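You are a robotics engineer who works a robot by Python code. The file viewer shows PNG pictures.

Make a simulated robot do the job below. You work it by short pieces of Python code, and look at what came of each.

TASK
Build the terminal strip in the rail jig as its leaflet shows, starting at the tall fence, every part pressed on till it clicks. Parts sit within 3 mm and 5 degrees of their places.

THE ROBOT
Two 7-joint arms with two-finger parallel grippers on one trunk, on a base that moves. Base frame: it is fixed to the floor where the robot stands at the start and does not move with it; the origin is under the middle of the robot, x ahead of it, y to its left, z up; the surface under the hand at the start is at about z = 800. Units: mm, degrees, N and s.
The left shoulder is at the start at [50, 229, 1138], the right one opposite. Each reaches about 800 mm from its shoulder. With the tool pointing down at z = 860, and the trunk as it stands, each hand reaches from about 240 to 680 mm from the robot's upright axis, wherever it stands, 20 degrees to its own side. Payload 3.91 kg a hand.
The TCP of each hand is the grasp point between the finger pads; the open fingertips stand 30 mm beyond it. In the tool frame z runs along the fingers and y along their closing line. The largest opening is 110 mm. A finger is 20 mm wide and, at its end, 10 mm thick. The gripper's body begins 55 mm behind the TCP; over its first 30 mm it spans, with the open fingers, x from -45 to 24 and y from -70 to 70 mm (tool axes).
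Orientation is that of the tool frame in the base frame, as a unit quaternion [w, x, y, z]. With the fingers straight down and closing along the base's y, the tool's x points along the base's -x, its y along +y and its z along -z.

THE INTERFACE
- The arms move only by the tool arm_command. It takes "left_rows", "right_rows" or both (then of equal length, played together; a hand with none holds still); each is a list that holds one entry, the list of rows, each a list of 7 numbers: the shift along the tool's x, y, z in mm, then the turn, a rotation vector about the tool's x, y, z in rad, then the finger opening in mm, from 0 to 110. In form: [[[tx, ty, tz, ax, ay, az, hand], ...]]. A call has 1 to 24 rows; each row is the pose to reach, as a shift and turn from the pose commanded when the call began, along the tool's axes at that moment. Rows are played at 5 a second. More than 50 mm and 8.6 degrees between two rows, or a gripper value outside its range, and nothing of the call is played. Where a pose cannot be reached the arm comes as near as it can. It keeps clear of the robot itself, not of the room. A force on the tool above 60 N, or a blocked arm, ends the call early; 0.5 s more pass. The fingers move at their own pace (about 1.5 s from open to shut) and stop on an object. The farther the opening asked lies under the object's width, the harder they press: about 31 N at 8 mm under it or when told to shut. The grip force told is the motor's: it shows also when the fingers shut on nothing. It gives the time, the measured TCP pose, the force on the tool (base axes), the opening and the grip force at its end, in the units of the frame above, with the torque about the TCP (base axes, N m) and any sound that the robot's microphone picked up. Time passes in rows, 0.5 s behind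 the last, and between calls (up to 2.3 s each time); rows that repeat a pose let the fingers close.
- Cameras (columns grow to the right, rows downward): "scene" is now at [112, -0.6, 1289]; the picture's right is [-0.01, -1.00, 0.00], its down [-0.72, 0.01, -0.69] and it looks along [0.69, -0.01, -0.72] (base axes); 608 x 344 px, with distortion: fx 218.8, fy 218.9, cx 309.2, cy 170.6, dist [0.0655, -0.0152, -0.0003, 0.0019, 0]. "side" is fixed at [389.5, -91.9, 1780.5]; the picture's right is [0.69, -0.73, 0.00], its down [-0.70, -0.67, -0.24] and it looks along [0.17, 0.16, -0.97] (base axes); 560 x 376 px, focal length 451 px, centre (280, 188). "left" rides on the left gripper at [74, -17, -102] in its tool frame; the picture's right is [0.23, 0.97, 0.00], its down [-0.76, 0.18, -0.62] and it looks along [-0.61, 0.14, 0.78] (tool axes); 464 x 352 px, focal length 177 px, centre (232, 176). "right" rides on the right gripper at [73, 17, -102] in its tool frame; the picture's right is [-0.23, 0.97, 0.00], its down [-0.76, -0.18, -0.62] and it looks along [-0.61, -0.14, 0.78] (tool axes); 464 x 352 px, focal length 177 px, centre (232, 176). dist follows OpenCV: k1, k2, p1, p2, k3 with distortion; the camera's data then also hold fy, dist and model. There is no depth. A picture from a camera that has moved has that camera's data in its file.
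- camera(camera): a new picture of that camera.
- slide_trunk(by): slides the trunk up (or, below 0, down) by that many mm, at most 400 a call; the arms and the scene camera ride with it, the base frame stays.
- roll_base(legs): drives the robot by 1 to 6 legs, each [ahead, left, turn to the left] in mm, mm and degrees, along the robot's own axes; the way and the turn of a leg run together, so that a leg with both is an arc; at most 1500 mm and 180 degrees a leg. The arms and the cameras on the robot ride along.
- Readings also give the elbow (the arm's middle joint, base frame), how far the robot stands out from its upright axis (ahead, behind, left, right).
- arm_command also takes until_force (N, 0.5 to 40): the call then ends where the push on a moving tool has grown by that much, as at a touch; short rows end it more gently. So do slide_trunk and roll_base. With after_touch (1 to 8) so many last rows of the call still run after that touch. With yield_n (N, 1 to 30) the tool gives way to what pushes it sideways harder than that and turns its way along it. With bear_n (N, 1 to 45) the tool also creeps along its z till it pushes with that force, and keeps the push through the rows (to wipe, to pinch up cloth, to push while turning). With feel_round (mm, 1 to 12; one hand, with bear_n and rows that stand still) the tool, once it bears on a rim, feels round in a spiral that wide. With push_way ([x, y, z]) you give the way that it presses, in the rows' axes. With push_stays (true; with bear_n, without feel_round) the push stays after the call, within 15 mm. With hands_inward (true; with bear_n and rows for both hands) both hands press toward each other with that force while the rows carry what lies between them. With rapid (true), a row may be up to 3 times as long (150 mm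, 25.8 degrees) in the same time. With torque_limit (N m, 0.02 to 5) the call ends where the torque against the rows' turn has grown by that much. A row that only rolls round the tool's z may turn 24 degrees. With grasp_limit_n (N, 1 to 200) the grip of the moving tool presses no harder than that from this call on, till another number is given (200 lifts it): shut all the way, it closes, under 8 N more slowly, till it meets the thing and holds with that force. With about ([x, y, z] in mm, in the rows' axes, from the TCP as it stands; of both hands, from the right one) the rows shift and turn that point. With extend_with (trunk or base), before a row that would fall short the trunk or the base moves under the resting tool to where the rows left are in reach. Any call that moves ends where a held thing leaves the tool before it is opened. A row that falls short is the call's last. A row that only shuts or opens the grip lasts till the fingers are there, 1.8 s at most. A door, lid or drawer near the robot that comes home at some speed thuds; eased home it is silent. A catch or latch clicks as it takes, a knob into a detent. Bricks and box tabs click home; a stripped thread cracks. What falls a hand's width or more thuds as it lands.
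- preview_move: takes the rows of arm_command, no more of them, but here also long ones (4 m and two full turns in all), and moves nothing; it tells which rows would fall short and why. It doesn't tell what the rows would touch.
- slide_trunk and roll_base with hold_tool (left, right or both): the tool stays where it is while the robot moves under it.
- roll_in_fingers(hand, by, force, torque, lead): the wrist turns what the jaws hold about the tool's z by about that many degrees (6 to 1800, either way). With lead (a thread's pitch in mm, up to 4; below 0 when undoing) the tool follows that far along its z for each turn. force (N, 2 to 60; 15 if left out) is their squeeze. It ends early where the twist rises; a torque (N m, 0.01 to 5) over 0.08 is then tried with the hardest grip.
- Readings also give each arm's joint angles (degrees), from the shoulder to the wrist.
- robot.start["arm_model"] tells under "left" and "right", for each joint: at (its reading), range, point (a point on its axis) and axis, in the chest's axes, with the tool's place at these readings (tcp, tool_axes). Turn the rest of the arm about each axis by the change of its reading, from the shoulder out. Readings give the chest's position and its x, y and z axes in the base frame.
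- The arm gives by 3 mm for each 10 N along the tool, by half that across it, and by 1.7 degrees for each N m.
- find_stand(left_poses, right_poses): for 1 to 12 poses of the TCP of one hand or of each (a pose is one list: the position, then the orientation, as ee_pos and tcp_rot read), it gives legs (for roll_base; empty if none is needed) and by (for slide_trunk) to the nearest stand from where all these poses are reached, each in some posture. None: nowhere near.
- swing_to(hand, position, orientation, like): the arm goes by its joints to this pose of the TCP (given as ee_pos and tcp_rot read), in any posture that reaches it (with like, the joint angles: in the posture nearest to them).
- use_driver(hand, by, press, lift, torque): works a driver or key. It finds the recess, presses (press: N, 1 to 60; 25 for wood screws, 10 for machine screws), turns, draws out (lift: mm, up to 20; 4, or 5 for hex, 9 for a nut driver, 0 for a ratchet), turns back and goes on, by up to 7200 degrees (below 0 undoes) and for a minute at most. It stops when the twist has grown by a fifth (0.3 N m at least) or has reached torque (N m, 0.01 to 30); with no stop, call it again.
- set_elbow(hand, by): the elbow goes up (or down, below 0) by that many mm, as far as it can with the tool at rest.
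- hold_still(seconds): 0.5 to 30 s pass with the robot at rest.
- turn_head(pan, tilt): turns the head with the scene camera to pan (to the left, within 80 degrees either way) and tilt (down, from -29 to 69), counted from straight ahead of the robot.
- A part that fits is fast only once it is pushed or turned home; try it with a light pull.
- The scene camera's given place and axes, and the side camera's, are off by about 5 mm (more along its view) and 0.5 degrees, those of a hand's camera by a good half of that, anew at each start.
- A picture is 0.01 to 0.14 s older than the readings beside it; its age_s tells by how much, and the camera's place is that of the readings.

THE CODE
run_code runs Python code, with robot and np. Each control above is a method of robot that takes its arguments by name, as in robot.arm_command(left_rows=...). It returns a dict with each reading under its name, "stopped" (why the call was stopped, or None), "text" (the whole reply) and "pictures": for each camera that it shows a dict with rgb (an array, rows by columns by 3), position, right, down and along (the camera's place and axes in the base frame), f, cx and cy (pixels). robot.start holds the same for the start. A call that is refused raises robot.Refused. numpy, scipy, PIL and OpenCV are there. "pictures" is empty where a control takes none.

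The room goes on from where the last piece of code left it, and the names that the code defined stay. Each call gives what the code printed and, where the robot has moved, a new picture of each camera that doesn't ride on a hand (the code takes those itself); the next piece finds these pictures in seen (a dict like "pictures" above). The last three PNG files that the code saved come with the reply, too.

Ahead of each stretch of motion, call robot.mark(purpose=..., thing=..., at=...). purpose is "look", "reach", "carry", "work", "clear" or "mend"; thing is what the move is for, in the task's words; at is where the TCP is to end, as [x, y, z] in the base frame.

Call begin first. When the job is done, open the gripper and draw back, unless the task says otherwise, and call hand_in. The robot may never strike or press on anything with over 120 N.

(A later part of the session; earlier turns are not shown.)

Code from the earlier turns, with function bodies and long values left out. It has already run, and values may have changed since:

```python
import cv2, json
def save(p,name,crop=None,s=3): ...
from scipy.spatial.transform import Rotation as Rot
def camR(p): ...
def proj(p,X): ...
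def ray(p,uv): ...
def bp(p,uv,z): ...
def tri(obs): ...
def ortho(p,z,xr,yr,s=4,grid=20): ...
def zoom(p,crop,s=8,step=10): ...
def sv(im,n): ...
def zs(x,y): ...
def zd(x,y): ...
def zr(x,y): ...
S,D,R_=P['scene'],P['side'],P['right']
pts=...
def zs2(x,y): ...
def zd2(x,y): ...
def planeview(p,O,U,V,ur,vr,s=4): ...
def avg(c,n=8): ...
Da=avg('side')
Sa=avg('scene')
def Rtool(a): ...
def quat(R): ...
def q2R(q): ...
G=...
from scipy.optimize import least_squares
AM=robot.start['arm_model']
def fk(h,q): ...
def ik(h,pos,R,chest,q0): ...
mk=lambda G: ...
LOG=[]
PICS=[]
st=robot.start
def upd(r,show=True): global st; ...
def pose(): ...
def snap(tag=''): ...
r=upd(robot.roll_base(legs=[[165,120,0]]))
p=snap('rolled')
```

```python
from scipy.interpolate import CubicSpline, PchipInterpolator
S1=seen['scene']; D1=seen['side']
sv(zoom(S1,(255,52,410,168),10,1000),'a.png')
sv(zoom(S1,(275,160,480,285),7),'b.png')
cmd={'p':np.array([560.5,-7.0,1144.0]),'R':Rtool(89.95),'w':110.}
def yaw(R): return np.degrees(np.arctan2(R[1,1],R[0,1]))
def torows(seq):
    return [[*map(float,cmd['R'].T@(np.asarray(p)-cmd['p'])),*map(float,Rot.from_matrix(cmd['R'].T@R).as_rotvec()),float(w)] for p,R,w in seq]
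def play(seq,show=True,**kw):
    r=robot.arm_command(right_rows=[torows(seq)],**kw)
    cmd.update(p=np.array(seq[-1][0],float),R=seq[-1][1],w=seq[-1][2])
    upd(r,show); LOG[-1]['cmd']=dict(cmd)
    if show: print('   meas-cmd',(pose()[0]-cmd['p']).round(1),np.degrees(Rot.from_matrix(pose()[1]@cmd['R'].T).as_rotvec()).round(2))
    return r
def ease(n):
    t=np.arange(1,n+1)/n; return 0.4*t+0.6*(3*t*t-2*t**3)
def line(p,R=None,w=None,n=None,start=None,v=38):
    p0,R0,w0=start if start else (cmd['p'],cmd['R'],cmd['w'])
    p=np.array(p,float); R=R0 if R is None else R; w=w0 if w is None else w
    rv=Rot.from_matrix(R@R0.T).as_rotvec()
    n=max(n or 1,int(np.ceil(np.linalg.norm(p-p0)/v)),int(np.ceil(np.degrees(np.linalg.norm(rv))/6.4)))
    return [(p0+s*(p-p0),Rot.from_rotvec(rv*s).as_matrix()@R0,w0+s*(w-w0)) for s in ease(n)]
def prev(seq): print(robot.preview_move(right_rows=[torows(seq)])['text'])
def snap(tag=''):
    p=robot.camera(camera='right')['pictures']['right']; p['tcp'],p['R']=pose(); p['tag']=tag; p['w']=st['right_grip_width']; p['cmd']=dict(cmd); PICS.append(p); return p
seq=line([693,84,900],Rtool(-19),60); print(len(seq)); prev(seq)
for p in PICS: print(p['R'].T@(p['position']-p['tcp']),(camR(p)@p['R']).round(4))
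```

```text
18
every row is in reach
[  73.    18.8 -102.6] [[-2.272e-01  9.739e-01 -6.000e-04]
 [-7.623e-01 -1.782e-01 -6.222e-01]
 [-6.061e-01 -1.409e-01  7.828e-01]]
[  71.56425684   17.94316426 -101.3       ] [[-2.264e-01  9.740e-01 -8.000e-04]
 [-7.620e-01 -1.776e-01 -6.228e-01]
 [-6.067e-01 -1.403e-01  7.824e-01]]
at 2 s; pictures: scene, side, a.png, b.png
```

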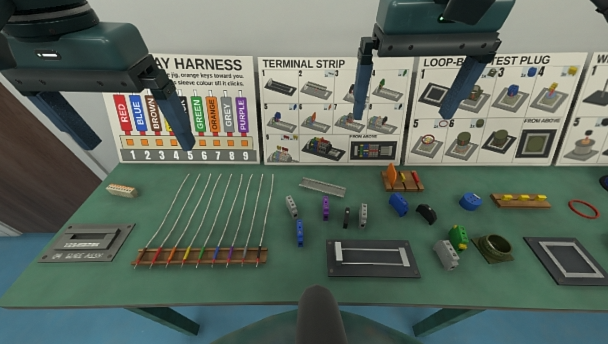

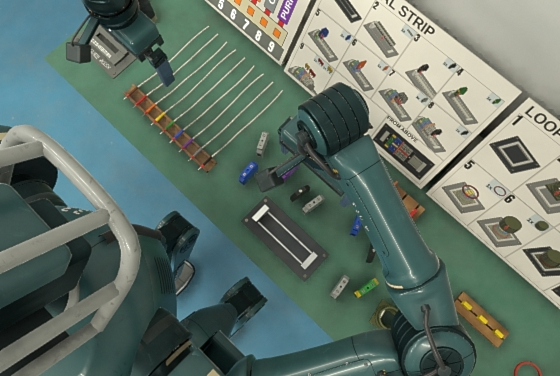

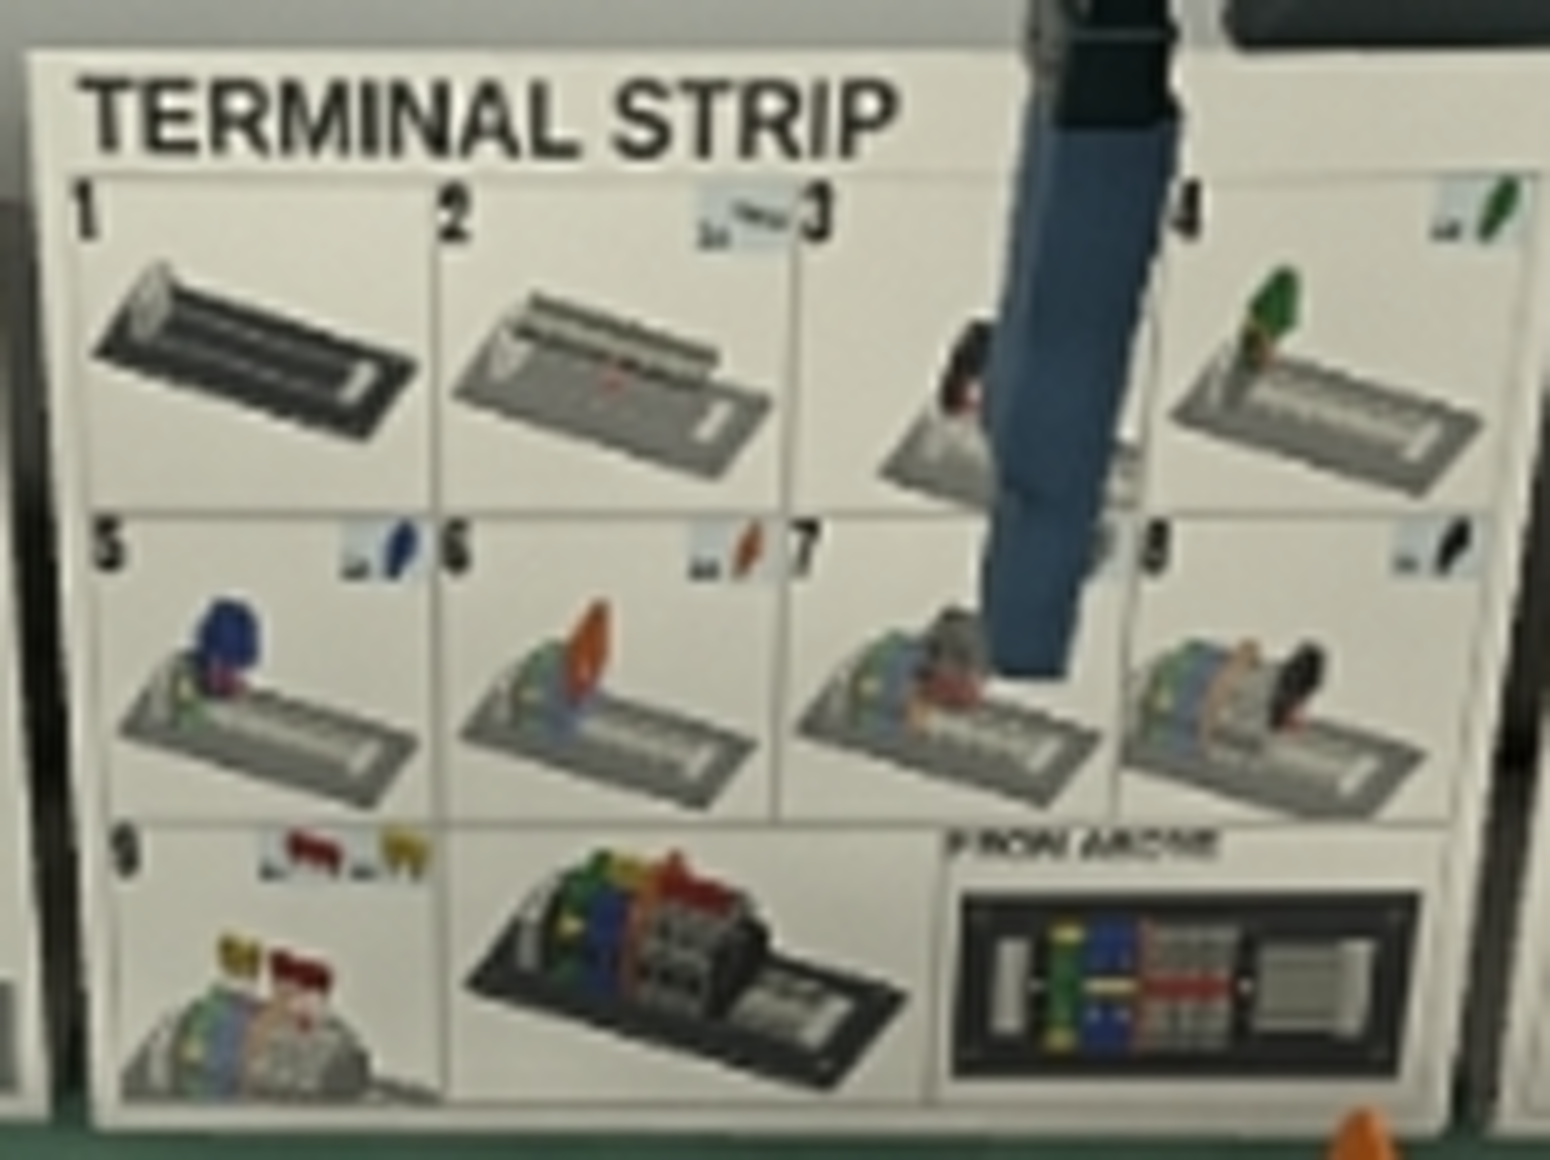

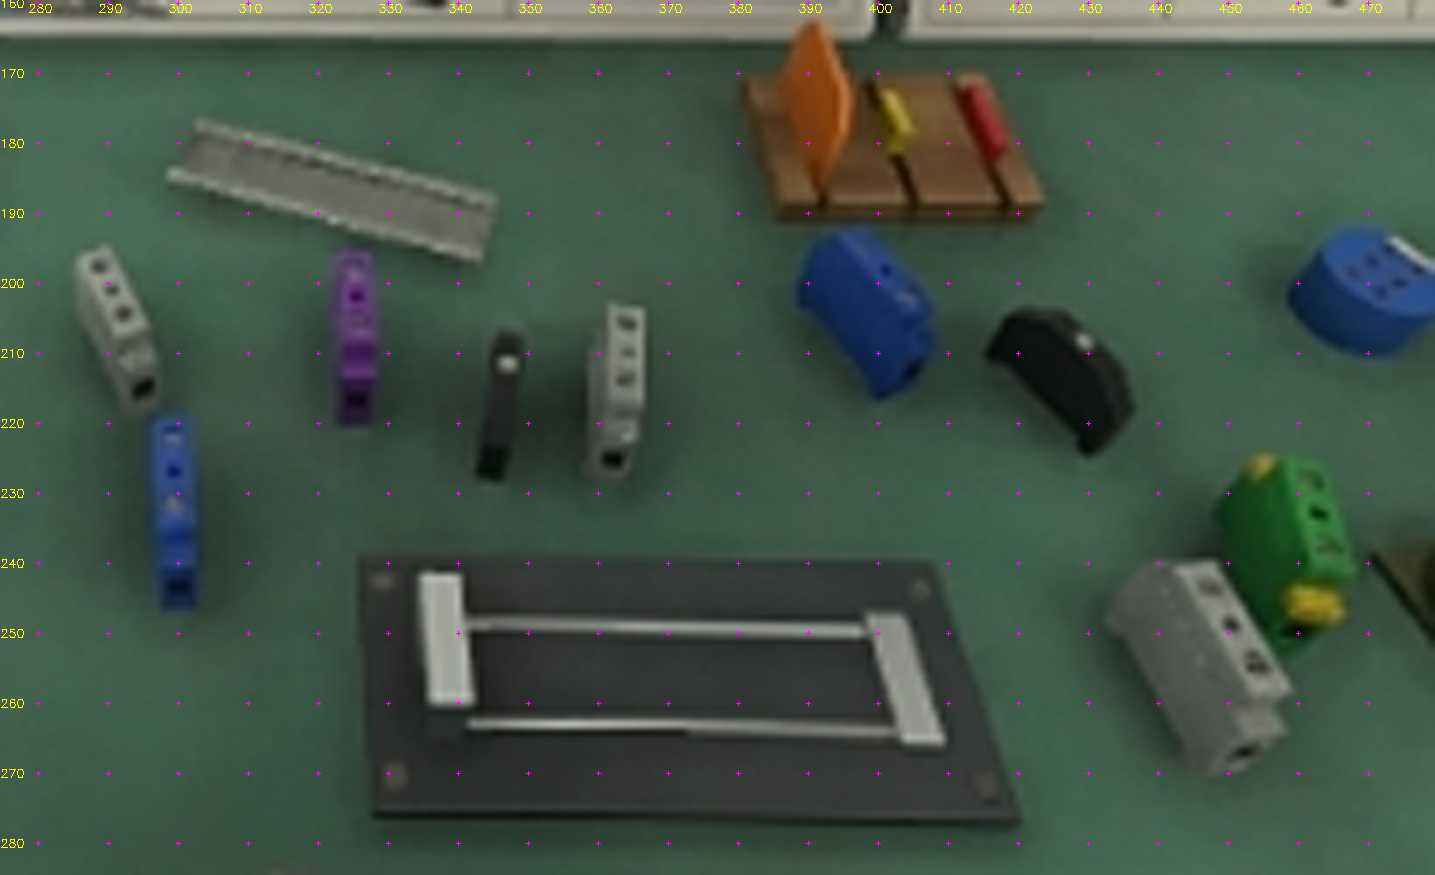

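```python
L1=robot.camera(camera='left')['pictures']['left']
robot.mark(purpose='reach',thing='rail',at=[693,84,822])
play(line([692,84,870],Rtool(-19),56))
p=snap('rail_hover'); save(p,'a.png',(0,0,464,240),3.5)
print(p['R'].T@(p['position']-p['tcp']),(camR(p)@p['R']).round(4))
L2=robot.camera(camera='left')['pictures']['left']
print(L1['position'],L2['position'],L1['along'],L2['along'],st['left_ee_pos'],st['chest position'],st['right_joint angles'])
```

```text
t 6.0 pos [691.7  86.2 870.3] yaw -18.6 tilt [-0.2   0.28] F [0.0, 0.3, -1.4] T [-0.02, -0.02, 0.02] w 55.8 g 0.2 stop None ["right joints allow a turn about the tool's z of: [180.0, -160.0]"]
   meas-cmd [-0.3  2.2  0.3] [0.28 0.2  0.45]
[  73.75604708   16.74809893 -101.52505455] [[-0.2272  0.9738  0.0017]
 [-0.7624 -0.1767 -0.6225]
 [-0.606  -0.1427  0.7826]]
[ 441.2  323.4 1227.1] [ 441.4  323.4 1227.3] [ 0.6067  0.1435 -0.7819] [ 0.6071  0.1439 -0.7816] [516.7, 341.6, 1125.4] [163.8, 118.0, 1137.3] [88.4, 11.6, -102.5, 70.1, -86.8, 77.3, -13.1]
at 6 s; pictures: scene, side, a.png
```

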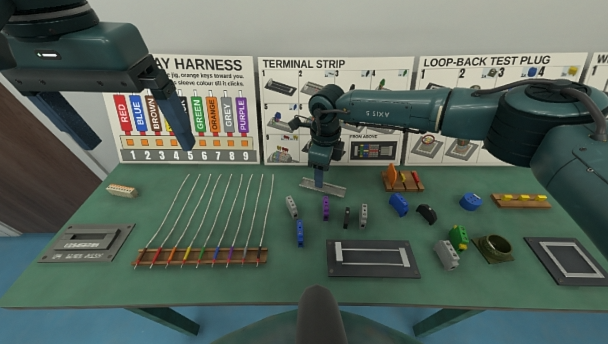

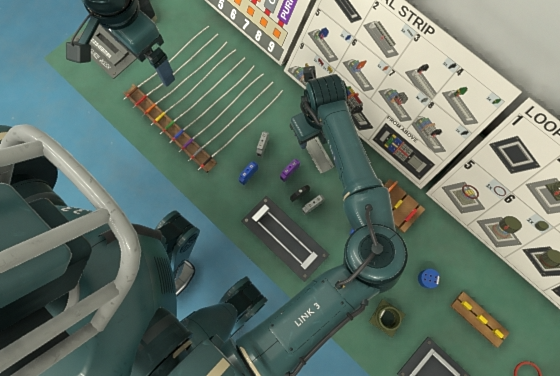

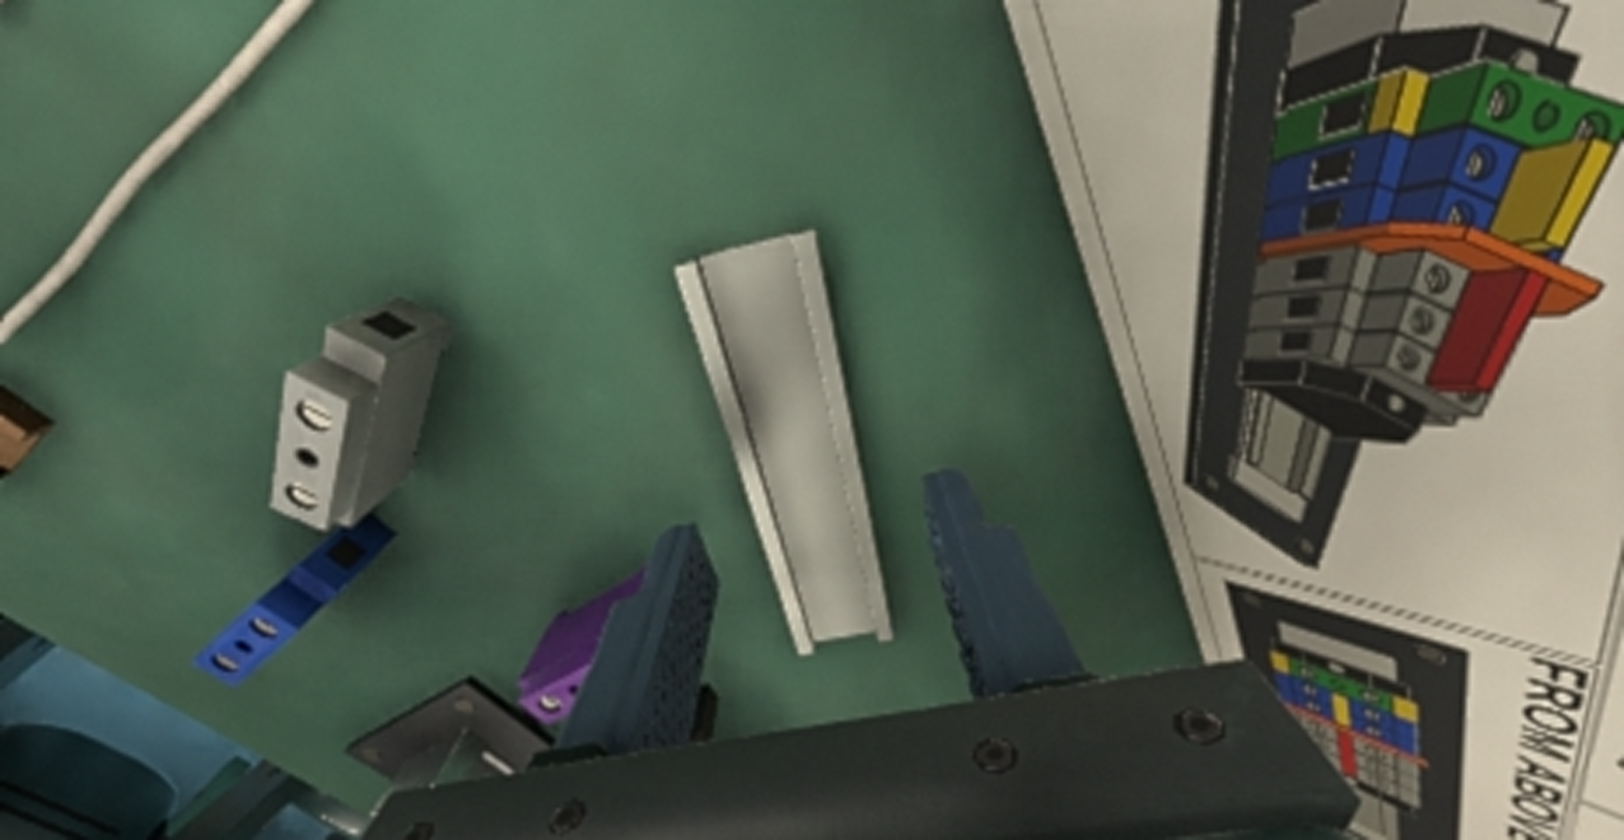

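```python
sv(zoom(PICS[2],(160,55,310,205),9,1000),'a.png')
sv(zoom(PICS[2],(45,75,185,230),9,1000),'b.png')
sv(zoom(PICS[1],(125,0,330,170),8,1000),'c.png')
```

```text
at 6 s; pictures: a.png, b.png, c.png
```

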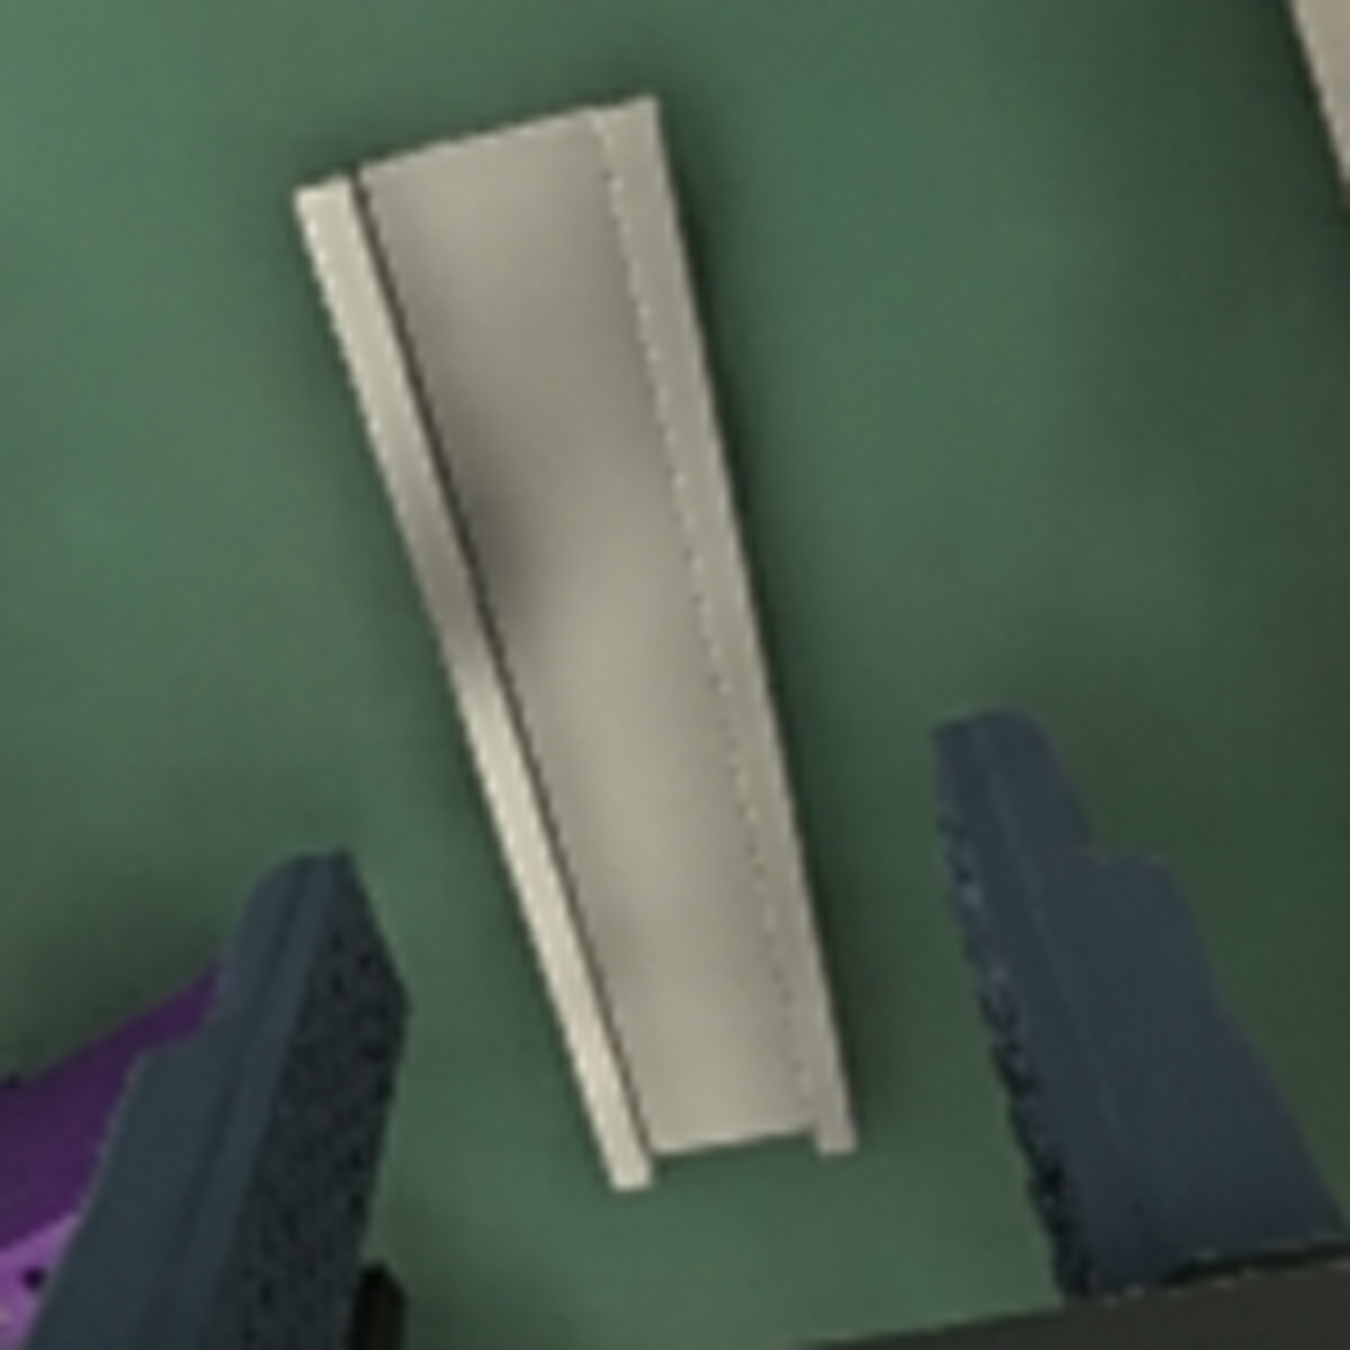

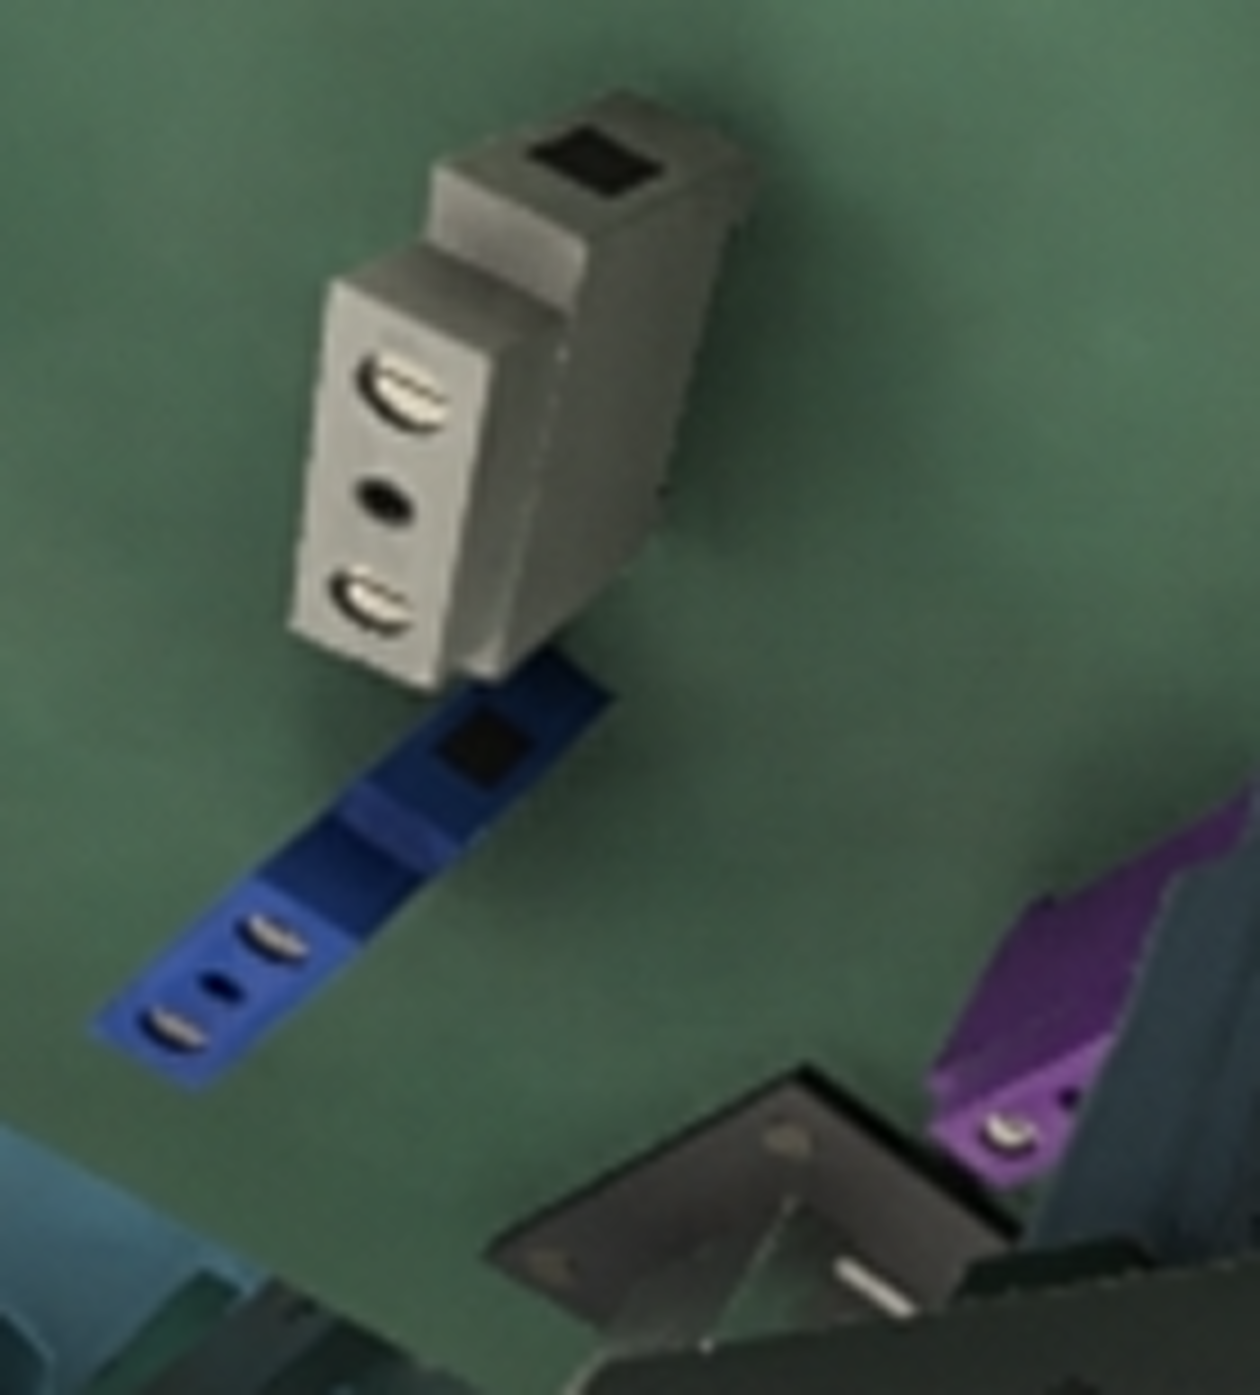

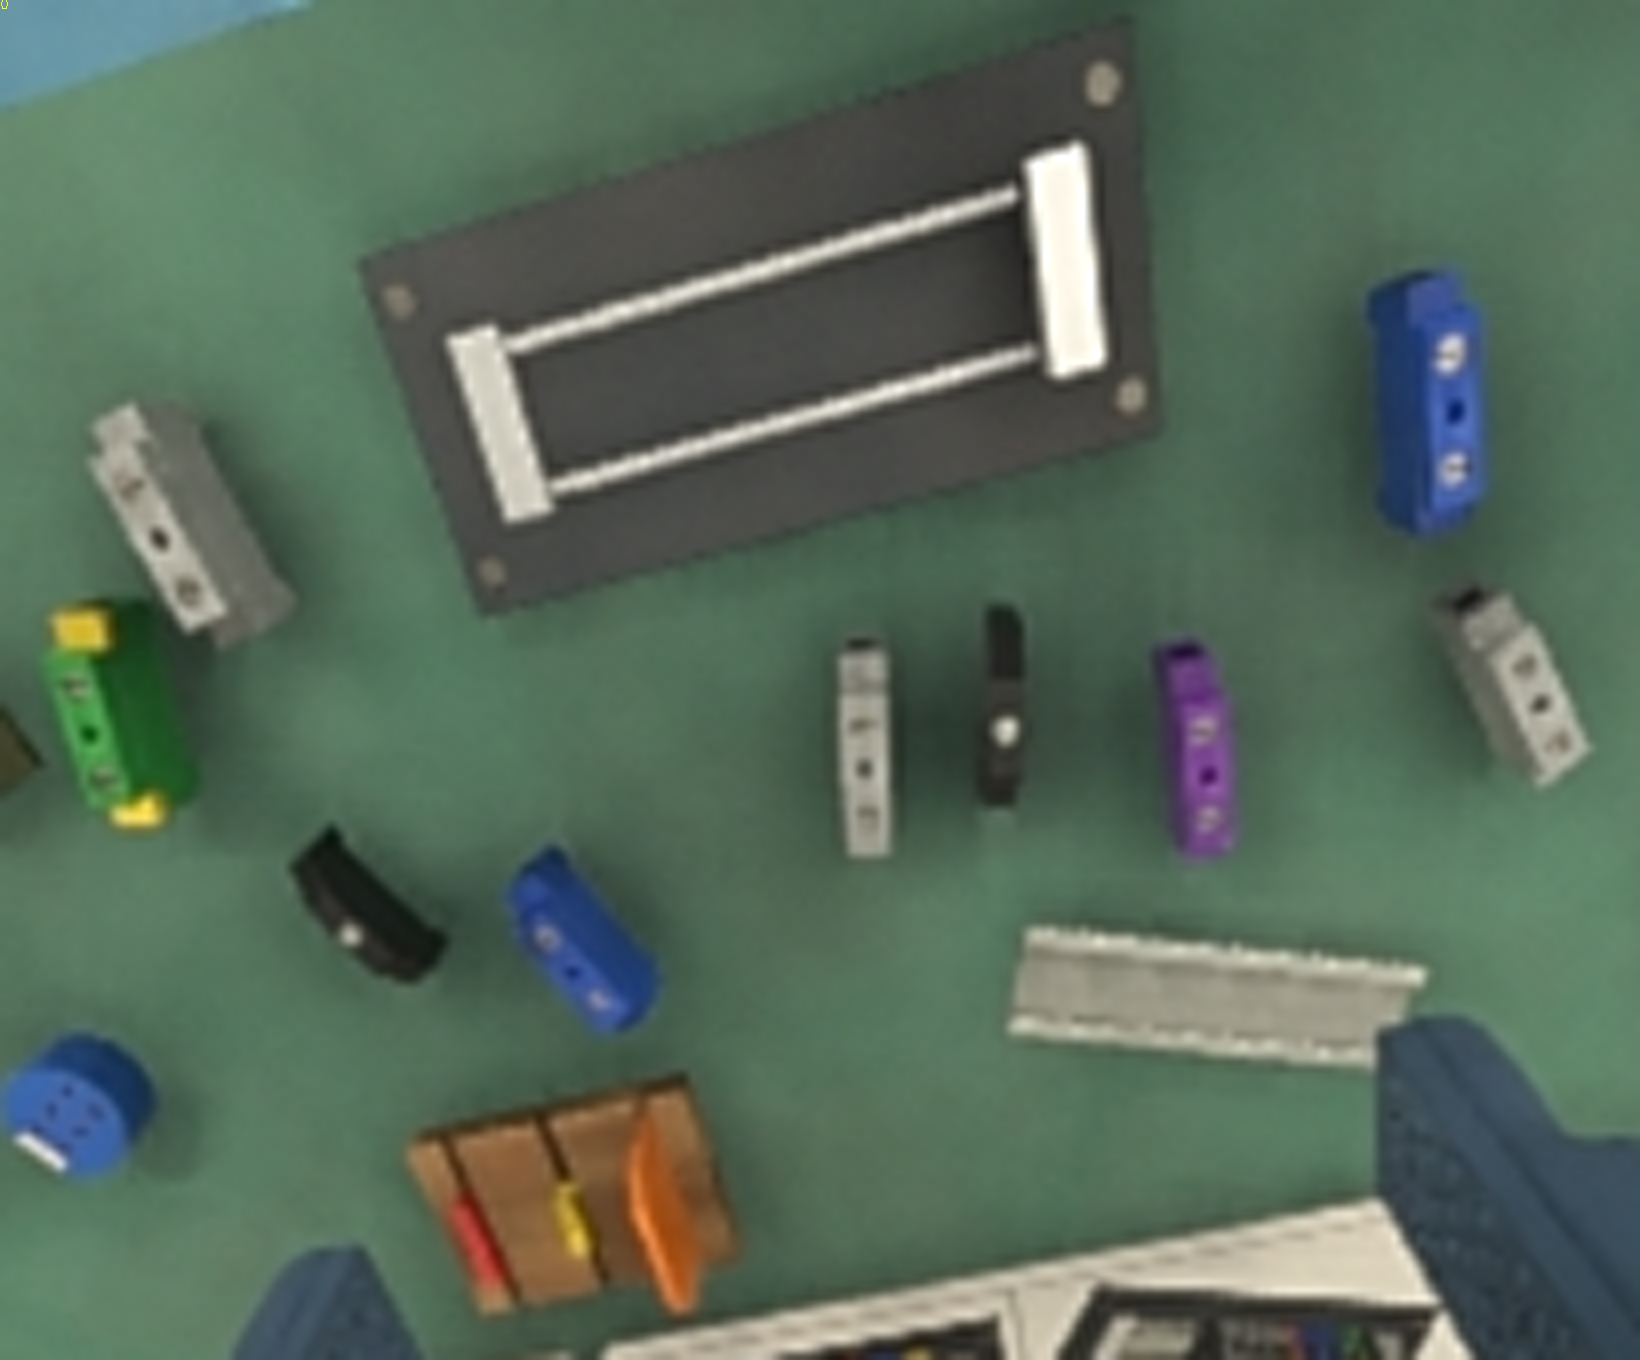

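```python
MP0=np.mean([p['R'].T@(p['position']-p['tcp']) for p in PICS],0); MP0=np.array([73,17.3,-102.0])
MR0=Rot.from_matrix([camR(p)@p['R'] for p in PICS]).mean().as_matrix()
FIX={'S':S,'D':D,'S1':S1}
OBS=[]  # (pic key, name, uv)
def add(k,o,s,**d):
    for n,xy in d.items(): OBS.append((k,n,np.array(o,float)+np.array(xy)/s))
for n,v in pts.items():
    if n in('yellow','red','leafBR'): continue
    for p,uv in v: OBS.append(('S' if p is S else 'D' if p is D else 0,n,uv))
add('S1',(275,160),7,scrFL=(383,580),scrNL=(395,774),scrFR=(920,588),scrNR=(986,785),grey1=(111,290),grey2=(626,352),purple=(357,296),blue1=(174,471),blue2=(886,270),black1=(507,363),black2=(1084,341),green=(1320,512),grey3=(1232,624),tallFL=(418,573),tallNR=(475,705),lowFR=(905,613),lowNL=(902,744),railFL=(196,118),railNL=(165,178),railFR=(499,197),railNR=(481,263))
add('D',(225,110),7,purple=(457,398))
add(1,(125,0),8,scrNL=(1102,82),scrFL=(1131,395),scrNR=(398,300),scrFR=(492,571),blue1=(1455,411),grey1=(1541,704),purple=(1208,775),black1=(1006,731),grey2=(865,768),blue2=(573,972),black2=(350,935),green=(90,733),grey3=(160,540),tallFL=(1107,365),tallNR=(1024,158),lowFR=(506,523),lowNL=(496,324),railNL=(1429,968),railNR=(1027,927),railFR=(1006,1034))
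add(2,(160,55),9,railNL=(293,192),railFL=(656,95),railNR=(614,1193),railFR=(859,1152))
add(2,(45,75),9,grey1=(385,501),blue1=(221,987),purple=(1070,1099),scrFL=(787,1139),scrNL=(549,1267))
FING=[(np.array([10,-27.9,30]),np.array([160+348/9,55+848/9])),(np.array([-10,-27.9,30]),np.array([160+411/9,55+998/9])),(np.array([10,27.9,30]),np.array([160+930/9,55+728/9])),
(np.array([10,55,30]),np.array([125+1376/8,1030/8])),(np.array([-10,55,30]),np.array([125+1378/8,1195/8])),(np.array([10,-55,30]),np.array([125+360/8,1245/8])),(np.array([-10,-55,30]),np.array([90+443/5,110+308/5]))]
rv=lambda v:Rot.from_rotvec(np.radians(v)).as_matrix()
def toolpose(p):
    Rc=camR(p).T@MR0; R=Rot.from_matrix([Rc,p['R']]).mean().as_matrix()
    return (p['tcp']+p['position']-R@MP0)/2,R
def mkcam(p,pos,Rm):
    q=dict(p); q['position']=pos; q['right'],q['down'],q['along']=Rm; return q
def BA(show=True,sp=0.4,sr=0.06):
    global MP,MR,CAM,PT,TP
    names=sorted({n for _,n,_ in OBS if sum(1 for o in OBS if o[1]==n)>1}); hk=sorted({k for k,_,_ in OBS if isinstance(k,int)})
    g=lambda k:PICS[k] if isinstance(k,int) else FIX[k]
    X0=np.array([tri([(g(k),uv) for k,m,uv in OBS if m==n])[0] for n in names]); tp={k:toolpose(PICS[k]) for k in hk}
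    grp={k:([names.index(n) for kk,n,_ in OBS if kk==k and n in names],np.array([uv for kk,n,uv in OBS if kk==k and n in names])) for k in hk+list(FIX)}
    def unpack(x):
        mp=MP0+x[:3]; mr=rv(x[3:6])@MR0; C={};T={}
        C['D']=mkcam(D,D['position']+x[6:9],rv(x[9:12])@camR(D))
        for k in FIX:
            if k[0]=='S': C[k]=mkcam(FIX[k],FIX[k]['position']+x[12:15],rv(x[15:18])@camR(FIX[k]))
        for i,k in enumerate(hk):
            e=x[18+6*i:24+6*i]; R=rv(e[3:])@tp[k][1]; t=tp[k][0]+e[:3]; T[k]=(t,R); C[k]=mkcam(PICS[k],t+R@mp,mr@R.T)
        return mp,mr,C,T,x[18+6*len(hk):].reshape(-1,3)+X0
    sig=np.r_[[3]*3,[.3]*3,[6]*3,[.5]*3,[6]*3,[.5]*3,([sp]*3+[sr]*3)*len(hk)]
    def f(x):
        mp,mr,C,T,X=unpack(x); r=[x[:len(sig)]/sig]
        for k,(ii,uv) in grp.items(): r.append(((proj(C[k],X[ii])-uv)/(0.25 if isinstance(k,int) else 0.35)).ravel())
        ct=mkcam(PICS[0],mp,mr); r.append(((proj(ct,np.array([a for a,_ in FING]))-np.array([b for _,b in FING]))/0.6).ravel())
        return np.concatenate(r)
    s=least_squares(f,np.zeros(len(sig)+3*len(names)),loss='soft_l1',f_scale=2)
    MP,MR,CAM,TP,X=unpack(s.x); PT=dict(zip(names,X)); sd=np.sqrt(np.diag(np.linalg.inv(s.jac.T@s.jac)))
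    print('rms',np.sqrt(np.mean(s.fun**2)).round(2),'mount',s.x[:6].round(2),'sd',sd[:6].round(2),'fing',(s.fun[-2*len(FING):]*.6).round(1))
    if show:
        print(s.x[6:18].round(2))
        for k in hk: print(k,'true-ee',(TP[k][0]-PICS[k]['tcp']).round(2),'true-cam',(TP[k][0]-PICS[k]['position']+TP[k][1]@MP0).round(2))
        for i,n in enumerate(names): print(n,X[i].round(1),sd[len(sig)+3*i:][:3].round(1))
BA()
```

```text
rms 0.53 mount [ 5.53  0.79 -3.05 -0.09  0.13  0.11] sd [0.53 0.37 0.58 0.14 0.09 0.1 ] fing [ 0.1 -0.3  0.4  1.3 -0.3 -0.3 -0.2 -0.2 -0.3  0.4 -0.1 -0.7  0.5  0.8]
[ 0.97  0.65 -3.42  0.23 -0.02  0.09 10.44  2.21 -5.01 -0.43  0.34  0.41]
0 true-ee [0.13 0.54 0.63] true-cam [ 0.08 -0.93 -0.01]
1 true-ee [ 0.33  0.53 -0.67] true-cam [-1.05 -0.2   0.09]
2 true-ee [ 0.01  0.51 -0.21] true-cam [ 0.34 -0.42  0.26]
black1 [582.6  28.9 835.4] [0.8 0.6 1.7]
black2 [ 594.1 -167.9  836. ] [0.9 0.7 1.6]
blue1 [535.6 141.6 844.4] [0.6 0.5 0.8]
blue2 [ 616.4 -105.6  845. ] [1.  0.7 1.8]
green [ 526.6 -207.8  844.7] [0.9 0.7 1.4]
grey1 [605.5 165.4 844.3] [0.6 0.5 0.8]
grey2 [581.5  -9.9 844.3] [0.8 0.5 1.5]
grey3 [ 491.1 -166.9  844. ] [0.8 0.6 1.3]
lowFR [509.2 -91.2 807.8] [0.8 0.6 1.5]
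lowNL [469.1 -78.2 806.6] [0.8 0.6 1.3]
purple [603.5  80.2 844.3] [0.6 0.5 0.8]
railFL [723.5 139.2 804.5] [0.5 0.5 1.5]
railFR [681.6  16.  804.3] [0.5 0.6 1. ]
railNL [690.2 150.5 804.5] [0.5 0.5 1.2]
railNR [648.2  27.5 804.9] [0.5 0.5 1. ]
scrFL [519.1  74.1 804.3] [0.6 0.5 0.9]
scrFR [ 519.1 -100.   804.2] [0.8 0.6 1.5]
scrNL [458.9  73.9 804.1] [0.6 0.6 0.9]
scrNR [ 459.1 -100.3  804. ] [0.8 0.6 1.3]
tallFL [509.5  65.1 831.5] [0.7 0.6 1.4]
tallNR [468.7  51.8 830.6] [0.6 0.6 1.3]
at 6 s; pictures: none, as the robot has not moved
```

```python
def cam(p):
    t,R=toolpose(p); return mkcam(p,t+R@MP,MR@R.T)
def tcam(p): return mkcam(p,MP,MR)
def onplane(p,uv,O,n):
    d=ray(p,uv); return p['position']+d*((np.array(O)-p['position'])@n)/(d@n)
c=CAM[2]; za=lambda x,y:np.array([160+x/9,55+y/9]); zb=lambda x,y:np.array([45+x/9,75+y/9])
Rr=rv([0,0,-18.8]); O=np.array([685.9,83.3,804.5])
for xy in [(614,1193),(655,1186),(652,1157),(812,1131),(820,1157),(859,1152)]: print(xy,((onplane(c,za(*xy),O-65*Rr[:,1],Rr[:,1])-O)@Rr).round(1))
for xy in [(293,192),(347,175),(358,168),(590,105),(600,108),(656,95)]: print(xy,((onplane(c,za(*xy),O+65*Rr[:,1],Rr[:,1])-O)@Rr).round(1))
top=np.array([bp(c,zb(*xy),844.3) for xy in [(331,279),(494,358),(437,694),(288,627)]]); print(top.round(1))
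d=top[0]+top[1]-top[2]-top[3]; a=np.degrees(np.arctan2(d[1],d[0])); Rb=rv([0,0,a]); Ob=top.mean(0); print(a,Ob,((top-Ob)@Rb).round(1))
for xy in [(494,358),(573,312),(587,238),(762,168),(748,220),(727,228),(665,500),(655,532),(500,680),(437,694)]: print(xy,((onplane(c,zb(*xy),top[1],Rb[:,1])-Ob)@Rb).round(1))
for xy in [(331,279),(428,240),(436,166),(622,90)]: print(xy,((onplane(c,zb(*xy),top[0],Rb[:,1])-Ob)@Rb).round(1))
print('plate corner',tri([(c,zb(793,1077)),(CAM[1],np.array([125+1163/8,432/8]))]))
X=tri([(c,zb(793,1077)),(CAM[1],np.array([125+1163/8,432/8]))])[0]
print(onplane(c,zb(808,1061),X,np.array([1,0,0])))
print('rib',tri([(c,zb(837,1264)),(CAM[1],np.array([125+1038/8,350/8]))]))
sv(zoom(PICS[2],(335,0,464,170),9,1000),'a.png')
sv(zoom(PICS[2],(345,160,430,290),11,1000),'b.png')
```

```text
(614, 1193) [-17.7 -65.    0.3]
(655, 1186) [-11.7 -65.    0.2]
(652, 1157) [-12.2 -65.   -6.2]
(812, 1131) [ 11.5 -65.   -6.1]
(820, 1157) [ 12.2 -65.   -0.2]
(859, 1152) [ 17.7 -65.    0.1]
(293, 192) [-17.5  65.    0.3]
(347, 175) [-12.5  65.   -1.6]
(358, 168) [-11.9  65.   -4.7]
(590, 105) [11.2 65.  -5.7]
(600, 108) [12.3 65.  -1.5]
(656, 95) [17.6 65.  -0.2]
[[619.8 178.8 844.3]
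 [625.2 168.  844.3]
 [591.  151.3 844.3]
 [585.8 162.8 844.3]]
25.538691301734527 [605.46277928 165.2273919  844.3       ] [[ 18.8   6.    0. ]
 [ 19.   -6.    0. ]
 [-19.1  -6.3   0. ]
 [-18.8   6.3   0. ]]
(494, 358) [19. -6.  0.]
(573, 312) [ 19.   -6.  -11.8]
(587, 238) [ 26.6  -6.  -11.5]
(762, 168) [ 23.6  -6.  -45.6]
(748, 220) [ 17.5  -6.  -45.5]
(727, 228) [ 18.1  -6.  -40.6]
(665, 500) [-18.6  -6.  -43. ]
(655, 532) [-23.1  -6.  -42.5]
(500, 680) [-26.1  -6.  -12.5]
(437, 694) [-19.7  -6.   -0.7]
(331, 279) [18.8  6.   0. ]
(428, 240) [ 18.2   6.  -12.6]
(436, 166) [ 25.5   6.  -12.1]
(622, 90) [ 25.5   6.  -41.6]
plate corner (array([528.78524347,  81.71116692, 802.37259798]), [array([0.1, 0. ]), array([ 0.1, -0.1])])
[528.78524347  81.27251668 798.40107034]
rib (array([504.59910226,  51.58359518, 806.6686745 ]), [array([-0.3, -0.1]), array([-0.2,  0.2])])
at 6 s; pictures: a.png, b.png
```

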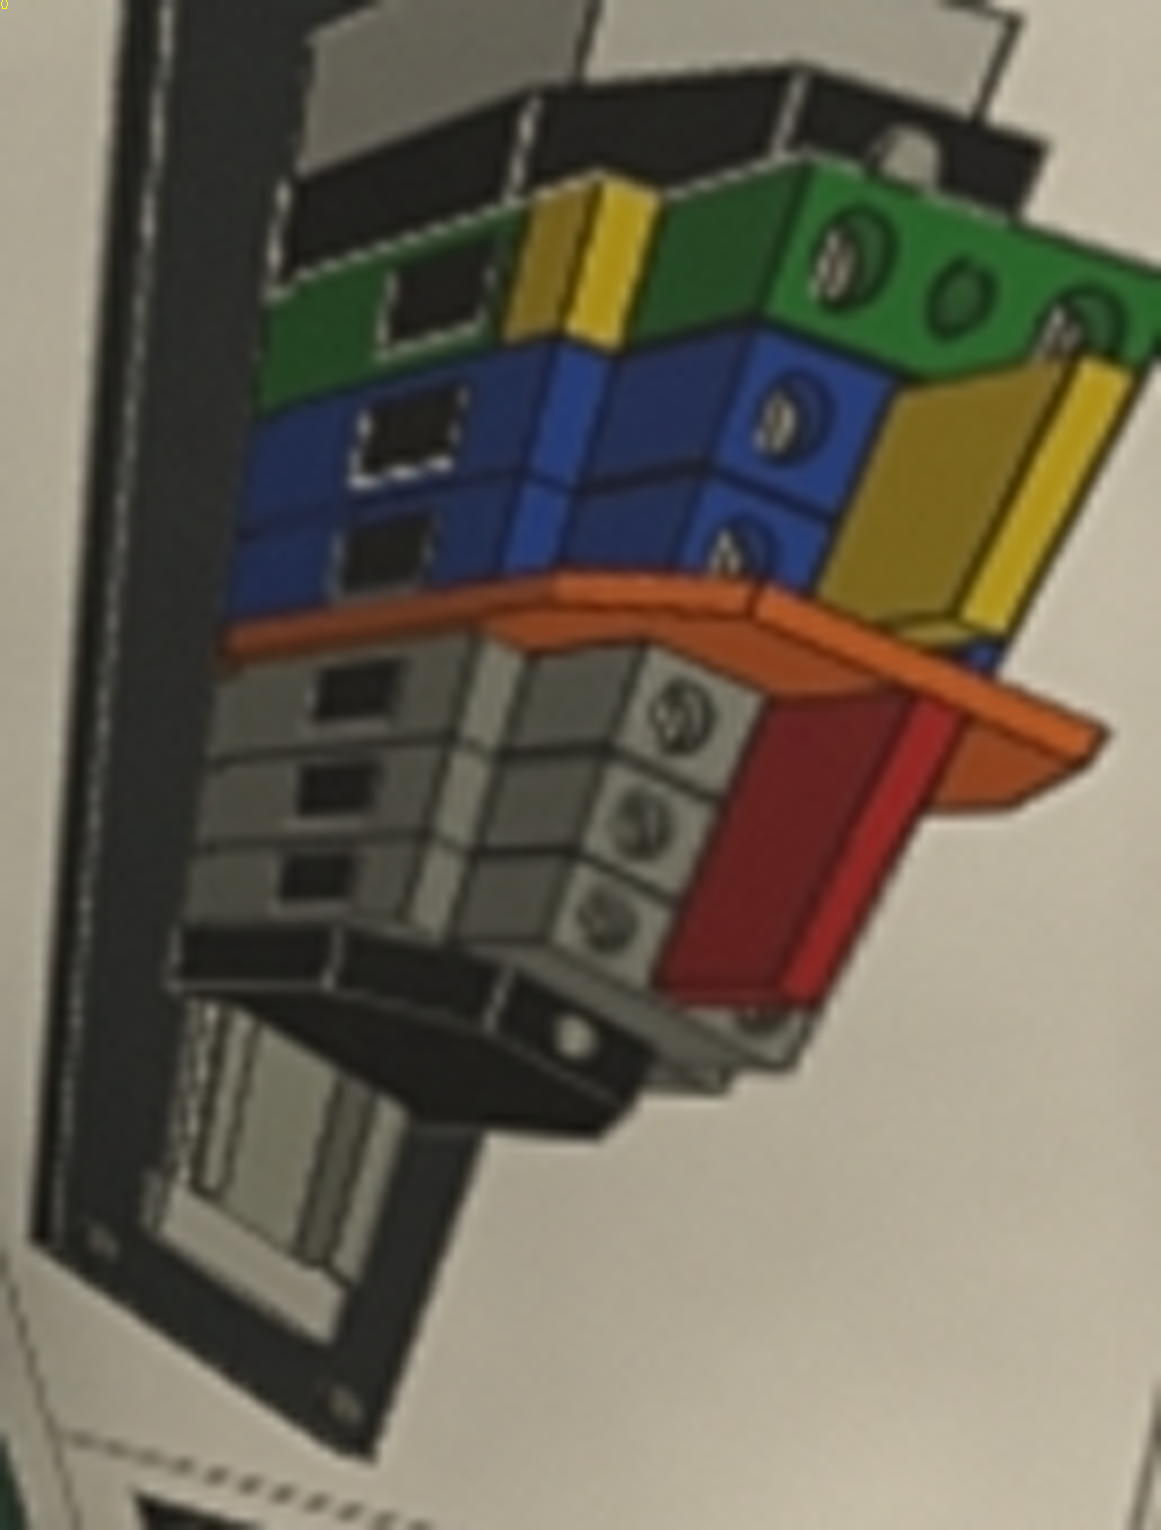

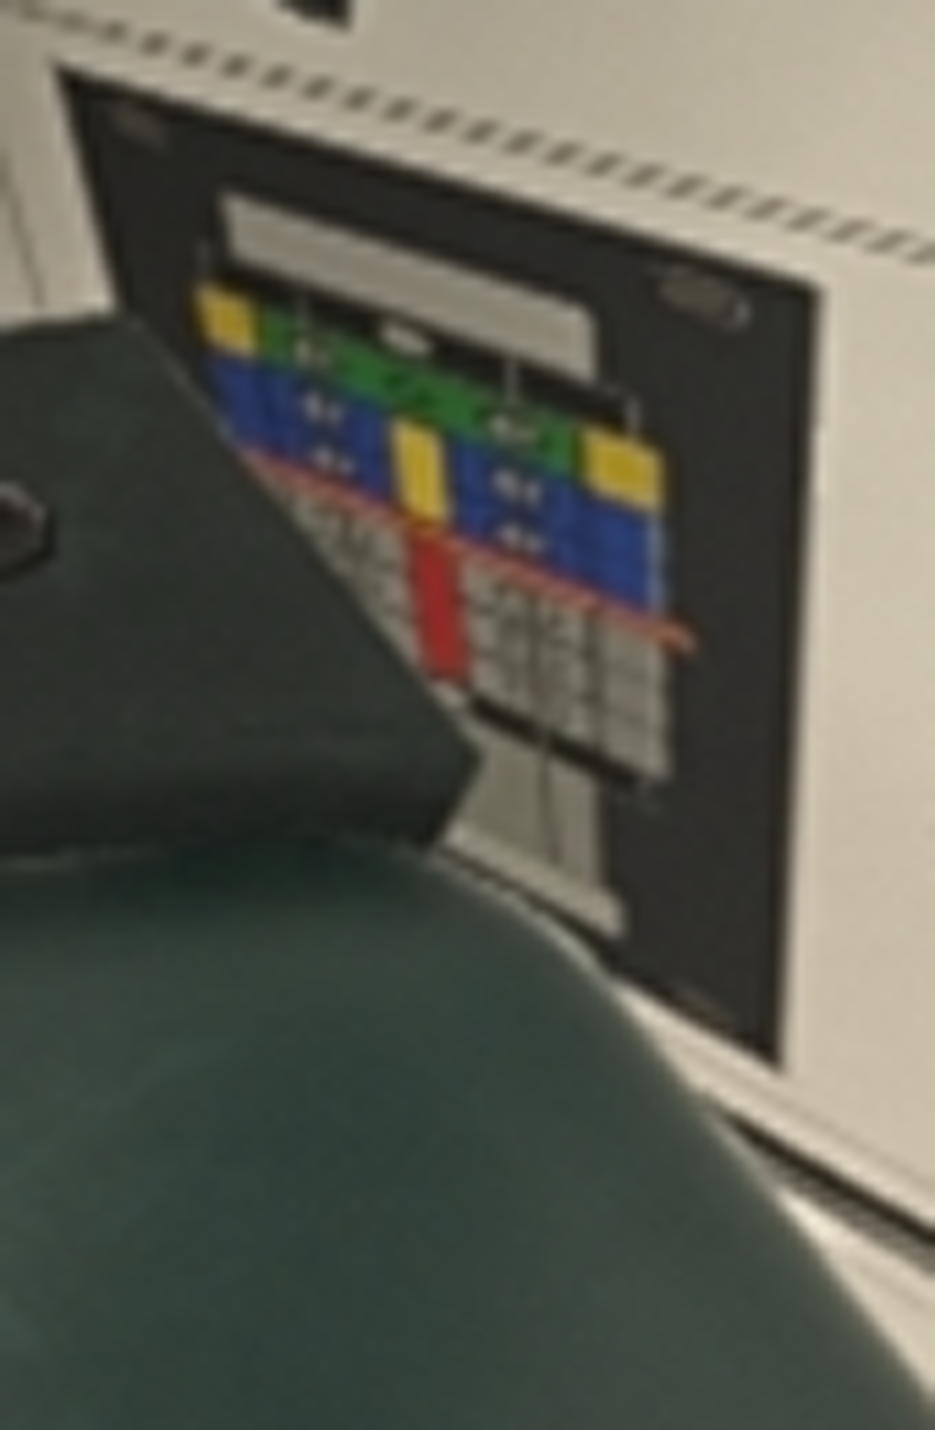

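```python
r=robot.camera(camera='right'); q=r['pictures']['right']; print(r.keys())
print(q['position'],PICS[2]['position'],q['along'],PICS[2]['along'],np.abs(q['rgb'].astype(float)-PICS[2]['rgb']).mean())
g=lambda p:cv2.cvtColor(p['rgb'][20:130,60:330],cv2.COLOR_RGB2GRAY).astype(np.float32)
print(cv2.phaseCorrelate(g(q),g(PICS[2])))
for l in LOG:
    p_,R_f,_=fk('right',l['right_joint angles']); A=np.array(l['chest axes']).T
    print((A@p_+l['chest position']).round(1),l['right_ee_pos'],np.degrees(Rot.from_matrix(A@R_f@q2R(l['right_tcp_rot']).T).as_rotvec()).round(2))
```

```text
dict_keys(['stopped', 'text', 'taken', 'pictures'])
[731.4 150.3 972. ] [731.4 150.3 972. ] [-0.3308 -0.5253 -0.784 ] [-0.3308 -0.5253 -0.784 ] 14.980587121212121
((-0.004181002038109227, 0.007402363057671835), 0.9921687521757903)
[ 560.9   -6.5 1143.7] [560.3, -6.8, 1144.5] [-0.03 -0.03  0.08]
[691.4  86.8 870. ] [691.7, 86.2, 870.3] [-0.05 -0.03  0.08]
at 6 s; pictures: none, as the robot has not moved
```

```python
def sync(p=None):
    t,R=toolpose(p or PICS[-1]); cmd.update(p=t,R=R)
def fkpose(l=None):
    l=l or st; p_,R_f,_=fk('right',l['right_joint angles']); A=np.array(l['chest axes']).T
    return A@p_+l['chest position']
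def rep(p):
    t,R=toolpose(p); print('   pic',len(PICS)-1,'est',t.round(2),'yaw %.2f'%yaw(R),'tilt',np.degrees(R[:2,2]).round(2),'ee-est',(p['tcp']-t).round(1),'fk',fkpose().round(1))
sync()
robot.mark(purpose='reach',thing='rail',at=[685.9,83.3,831.5])
play(line([685.9,83.3,831.8],Rtool(-18.8),48,n=5))
p=snap('rail_down'); rep(p); sv(zoom(p,(140,25,320,225),7,1000),'a.png')
```

```text
t 7.3 pos [686.6  82.1 836.3] yaw -19.0 tilt [ 0.59 -0.43] F [-1.7, -1.4, 7.9] T [-0.11, -0.17, -0.07] w 49.4 g 0.1 stop None ["right joints allow a turn about the tool's z of: [180.0, -160.0]"]
   meas-cmd [ 0.7 -1.2  4.5] [-0.43 -0.59 -0.16]
   pic 3 est [686.49  82.83 835.64] yaw -19.03 tilt [ 0.58 -0.43] ee-est [ 0.1 -0.7  0.7] fk [687.5  82.5 836.9]
at 7 s; pictures: scene, side, a.png
```

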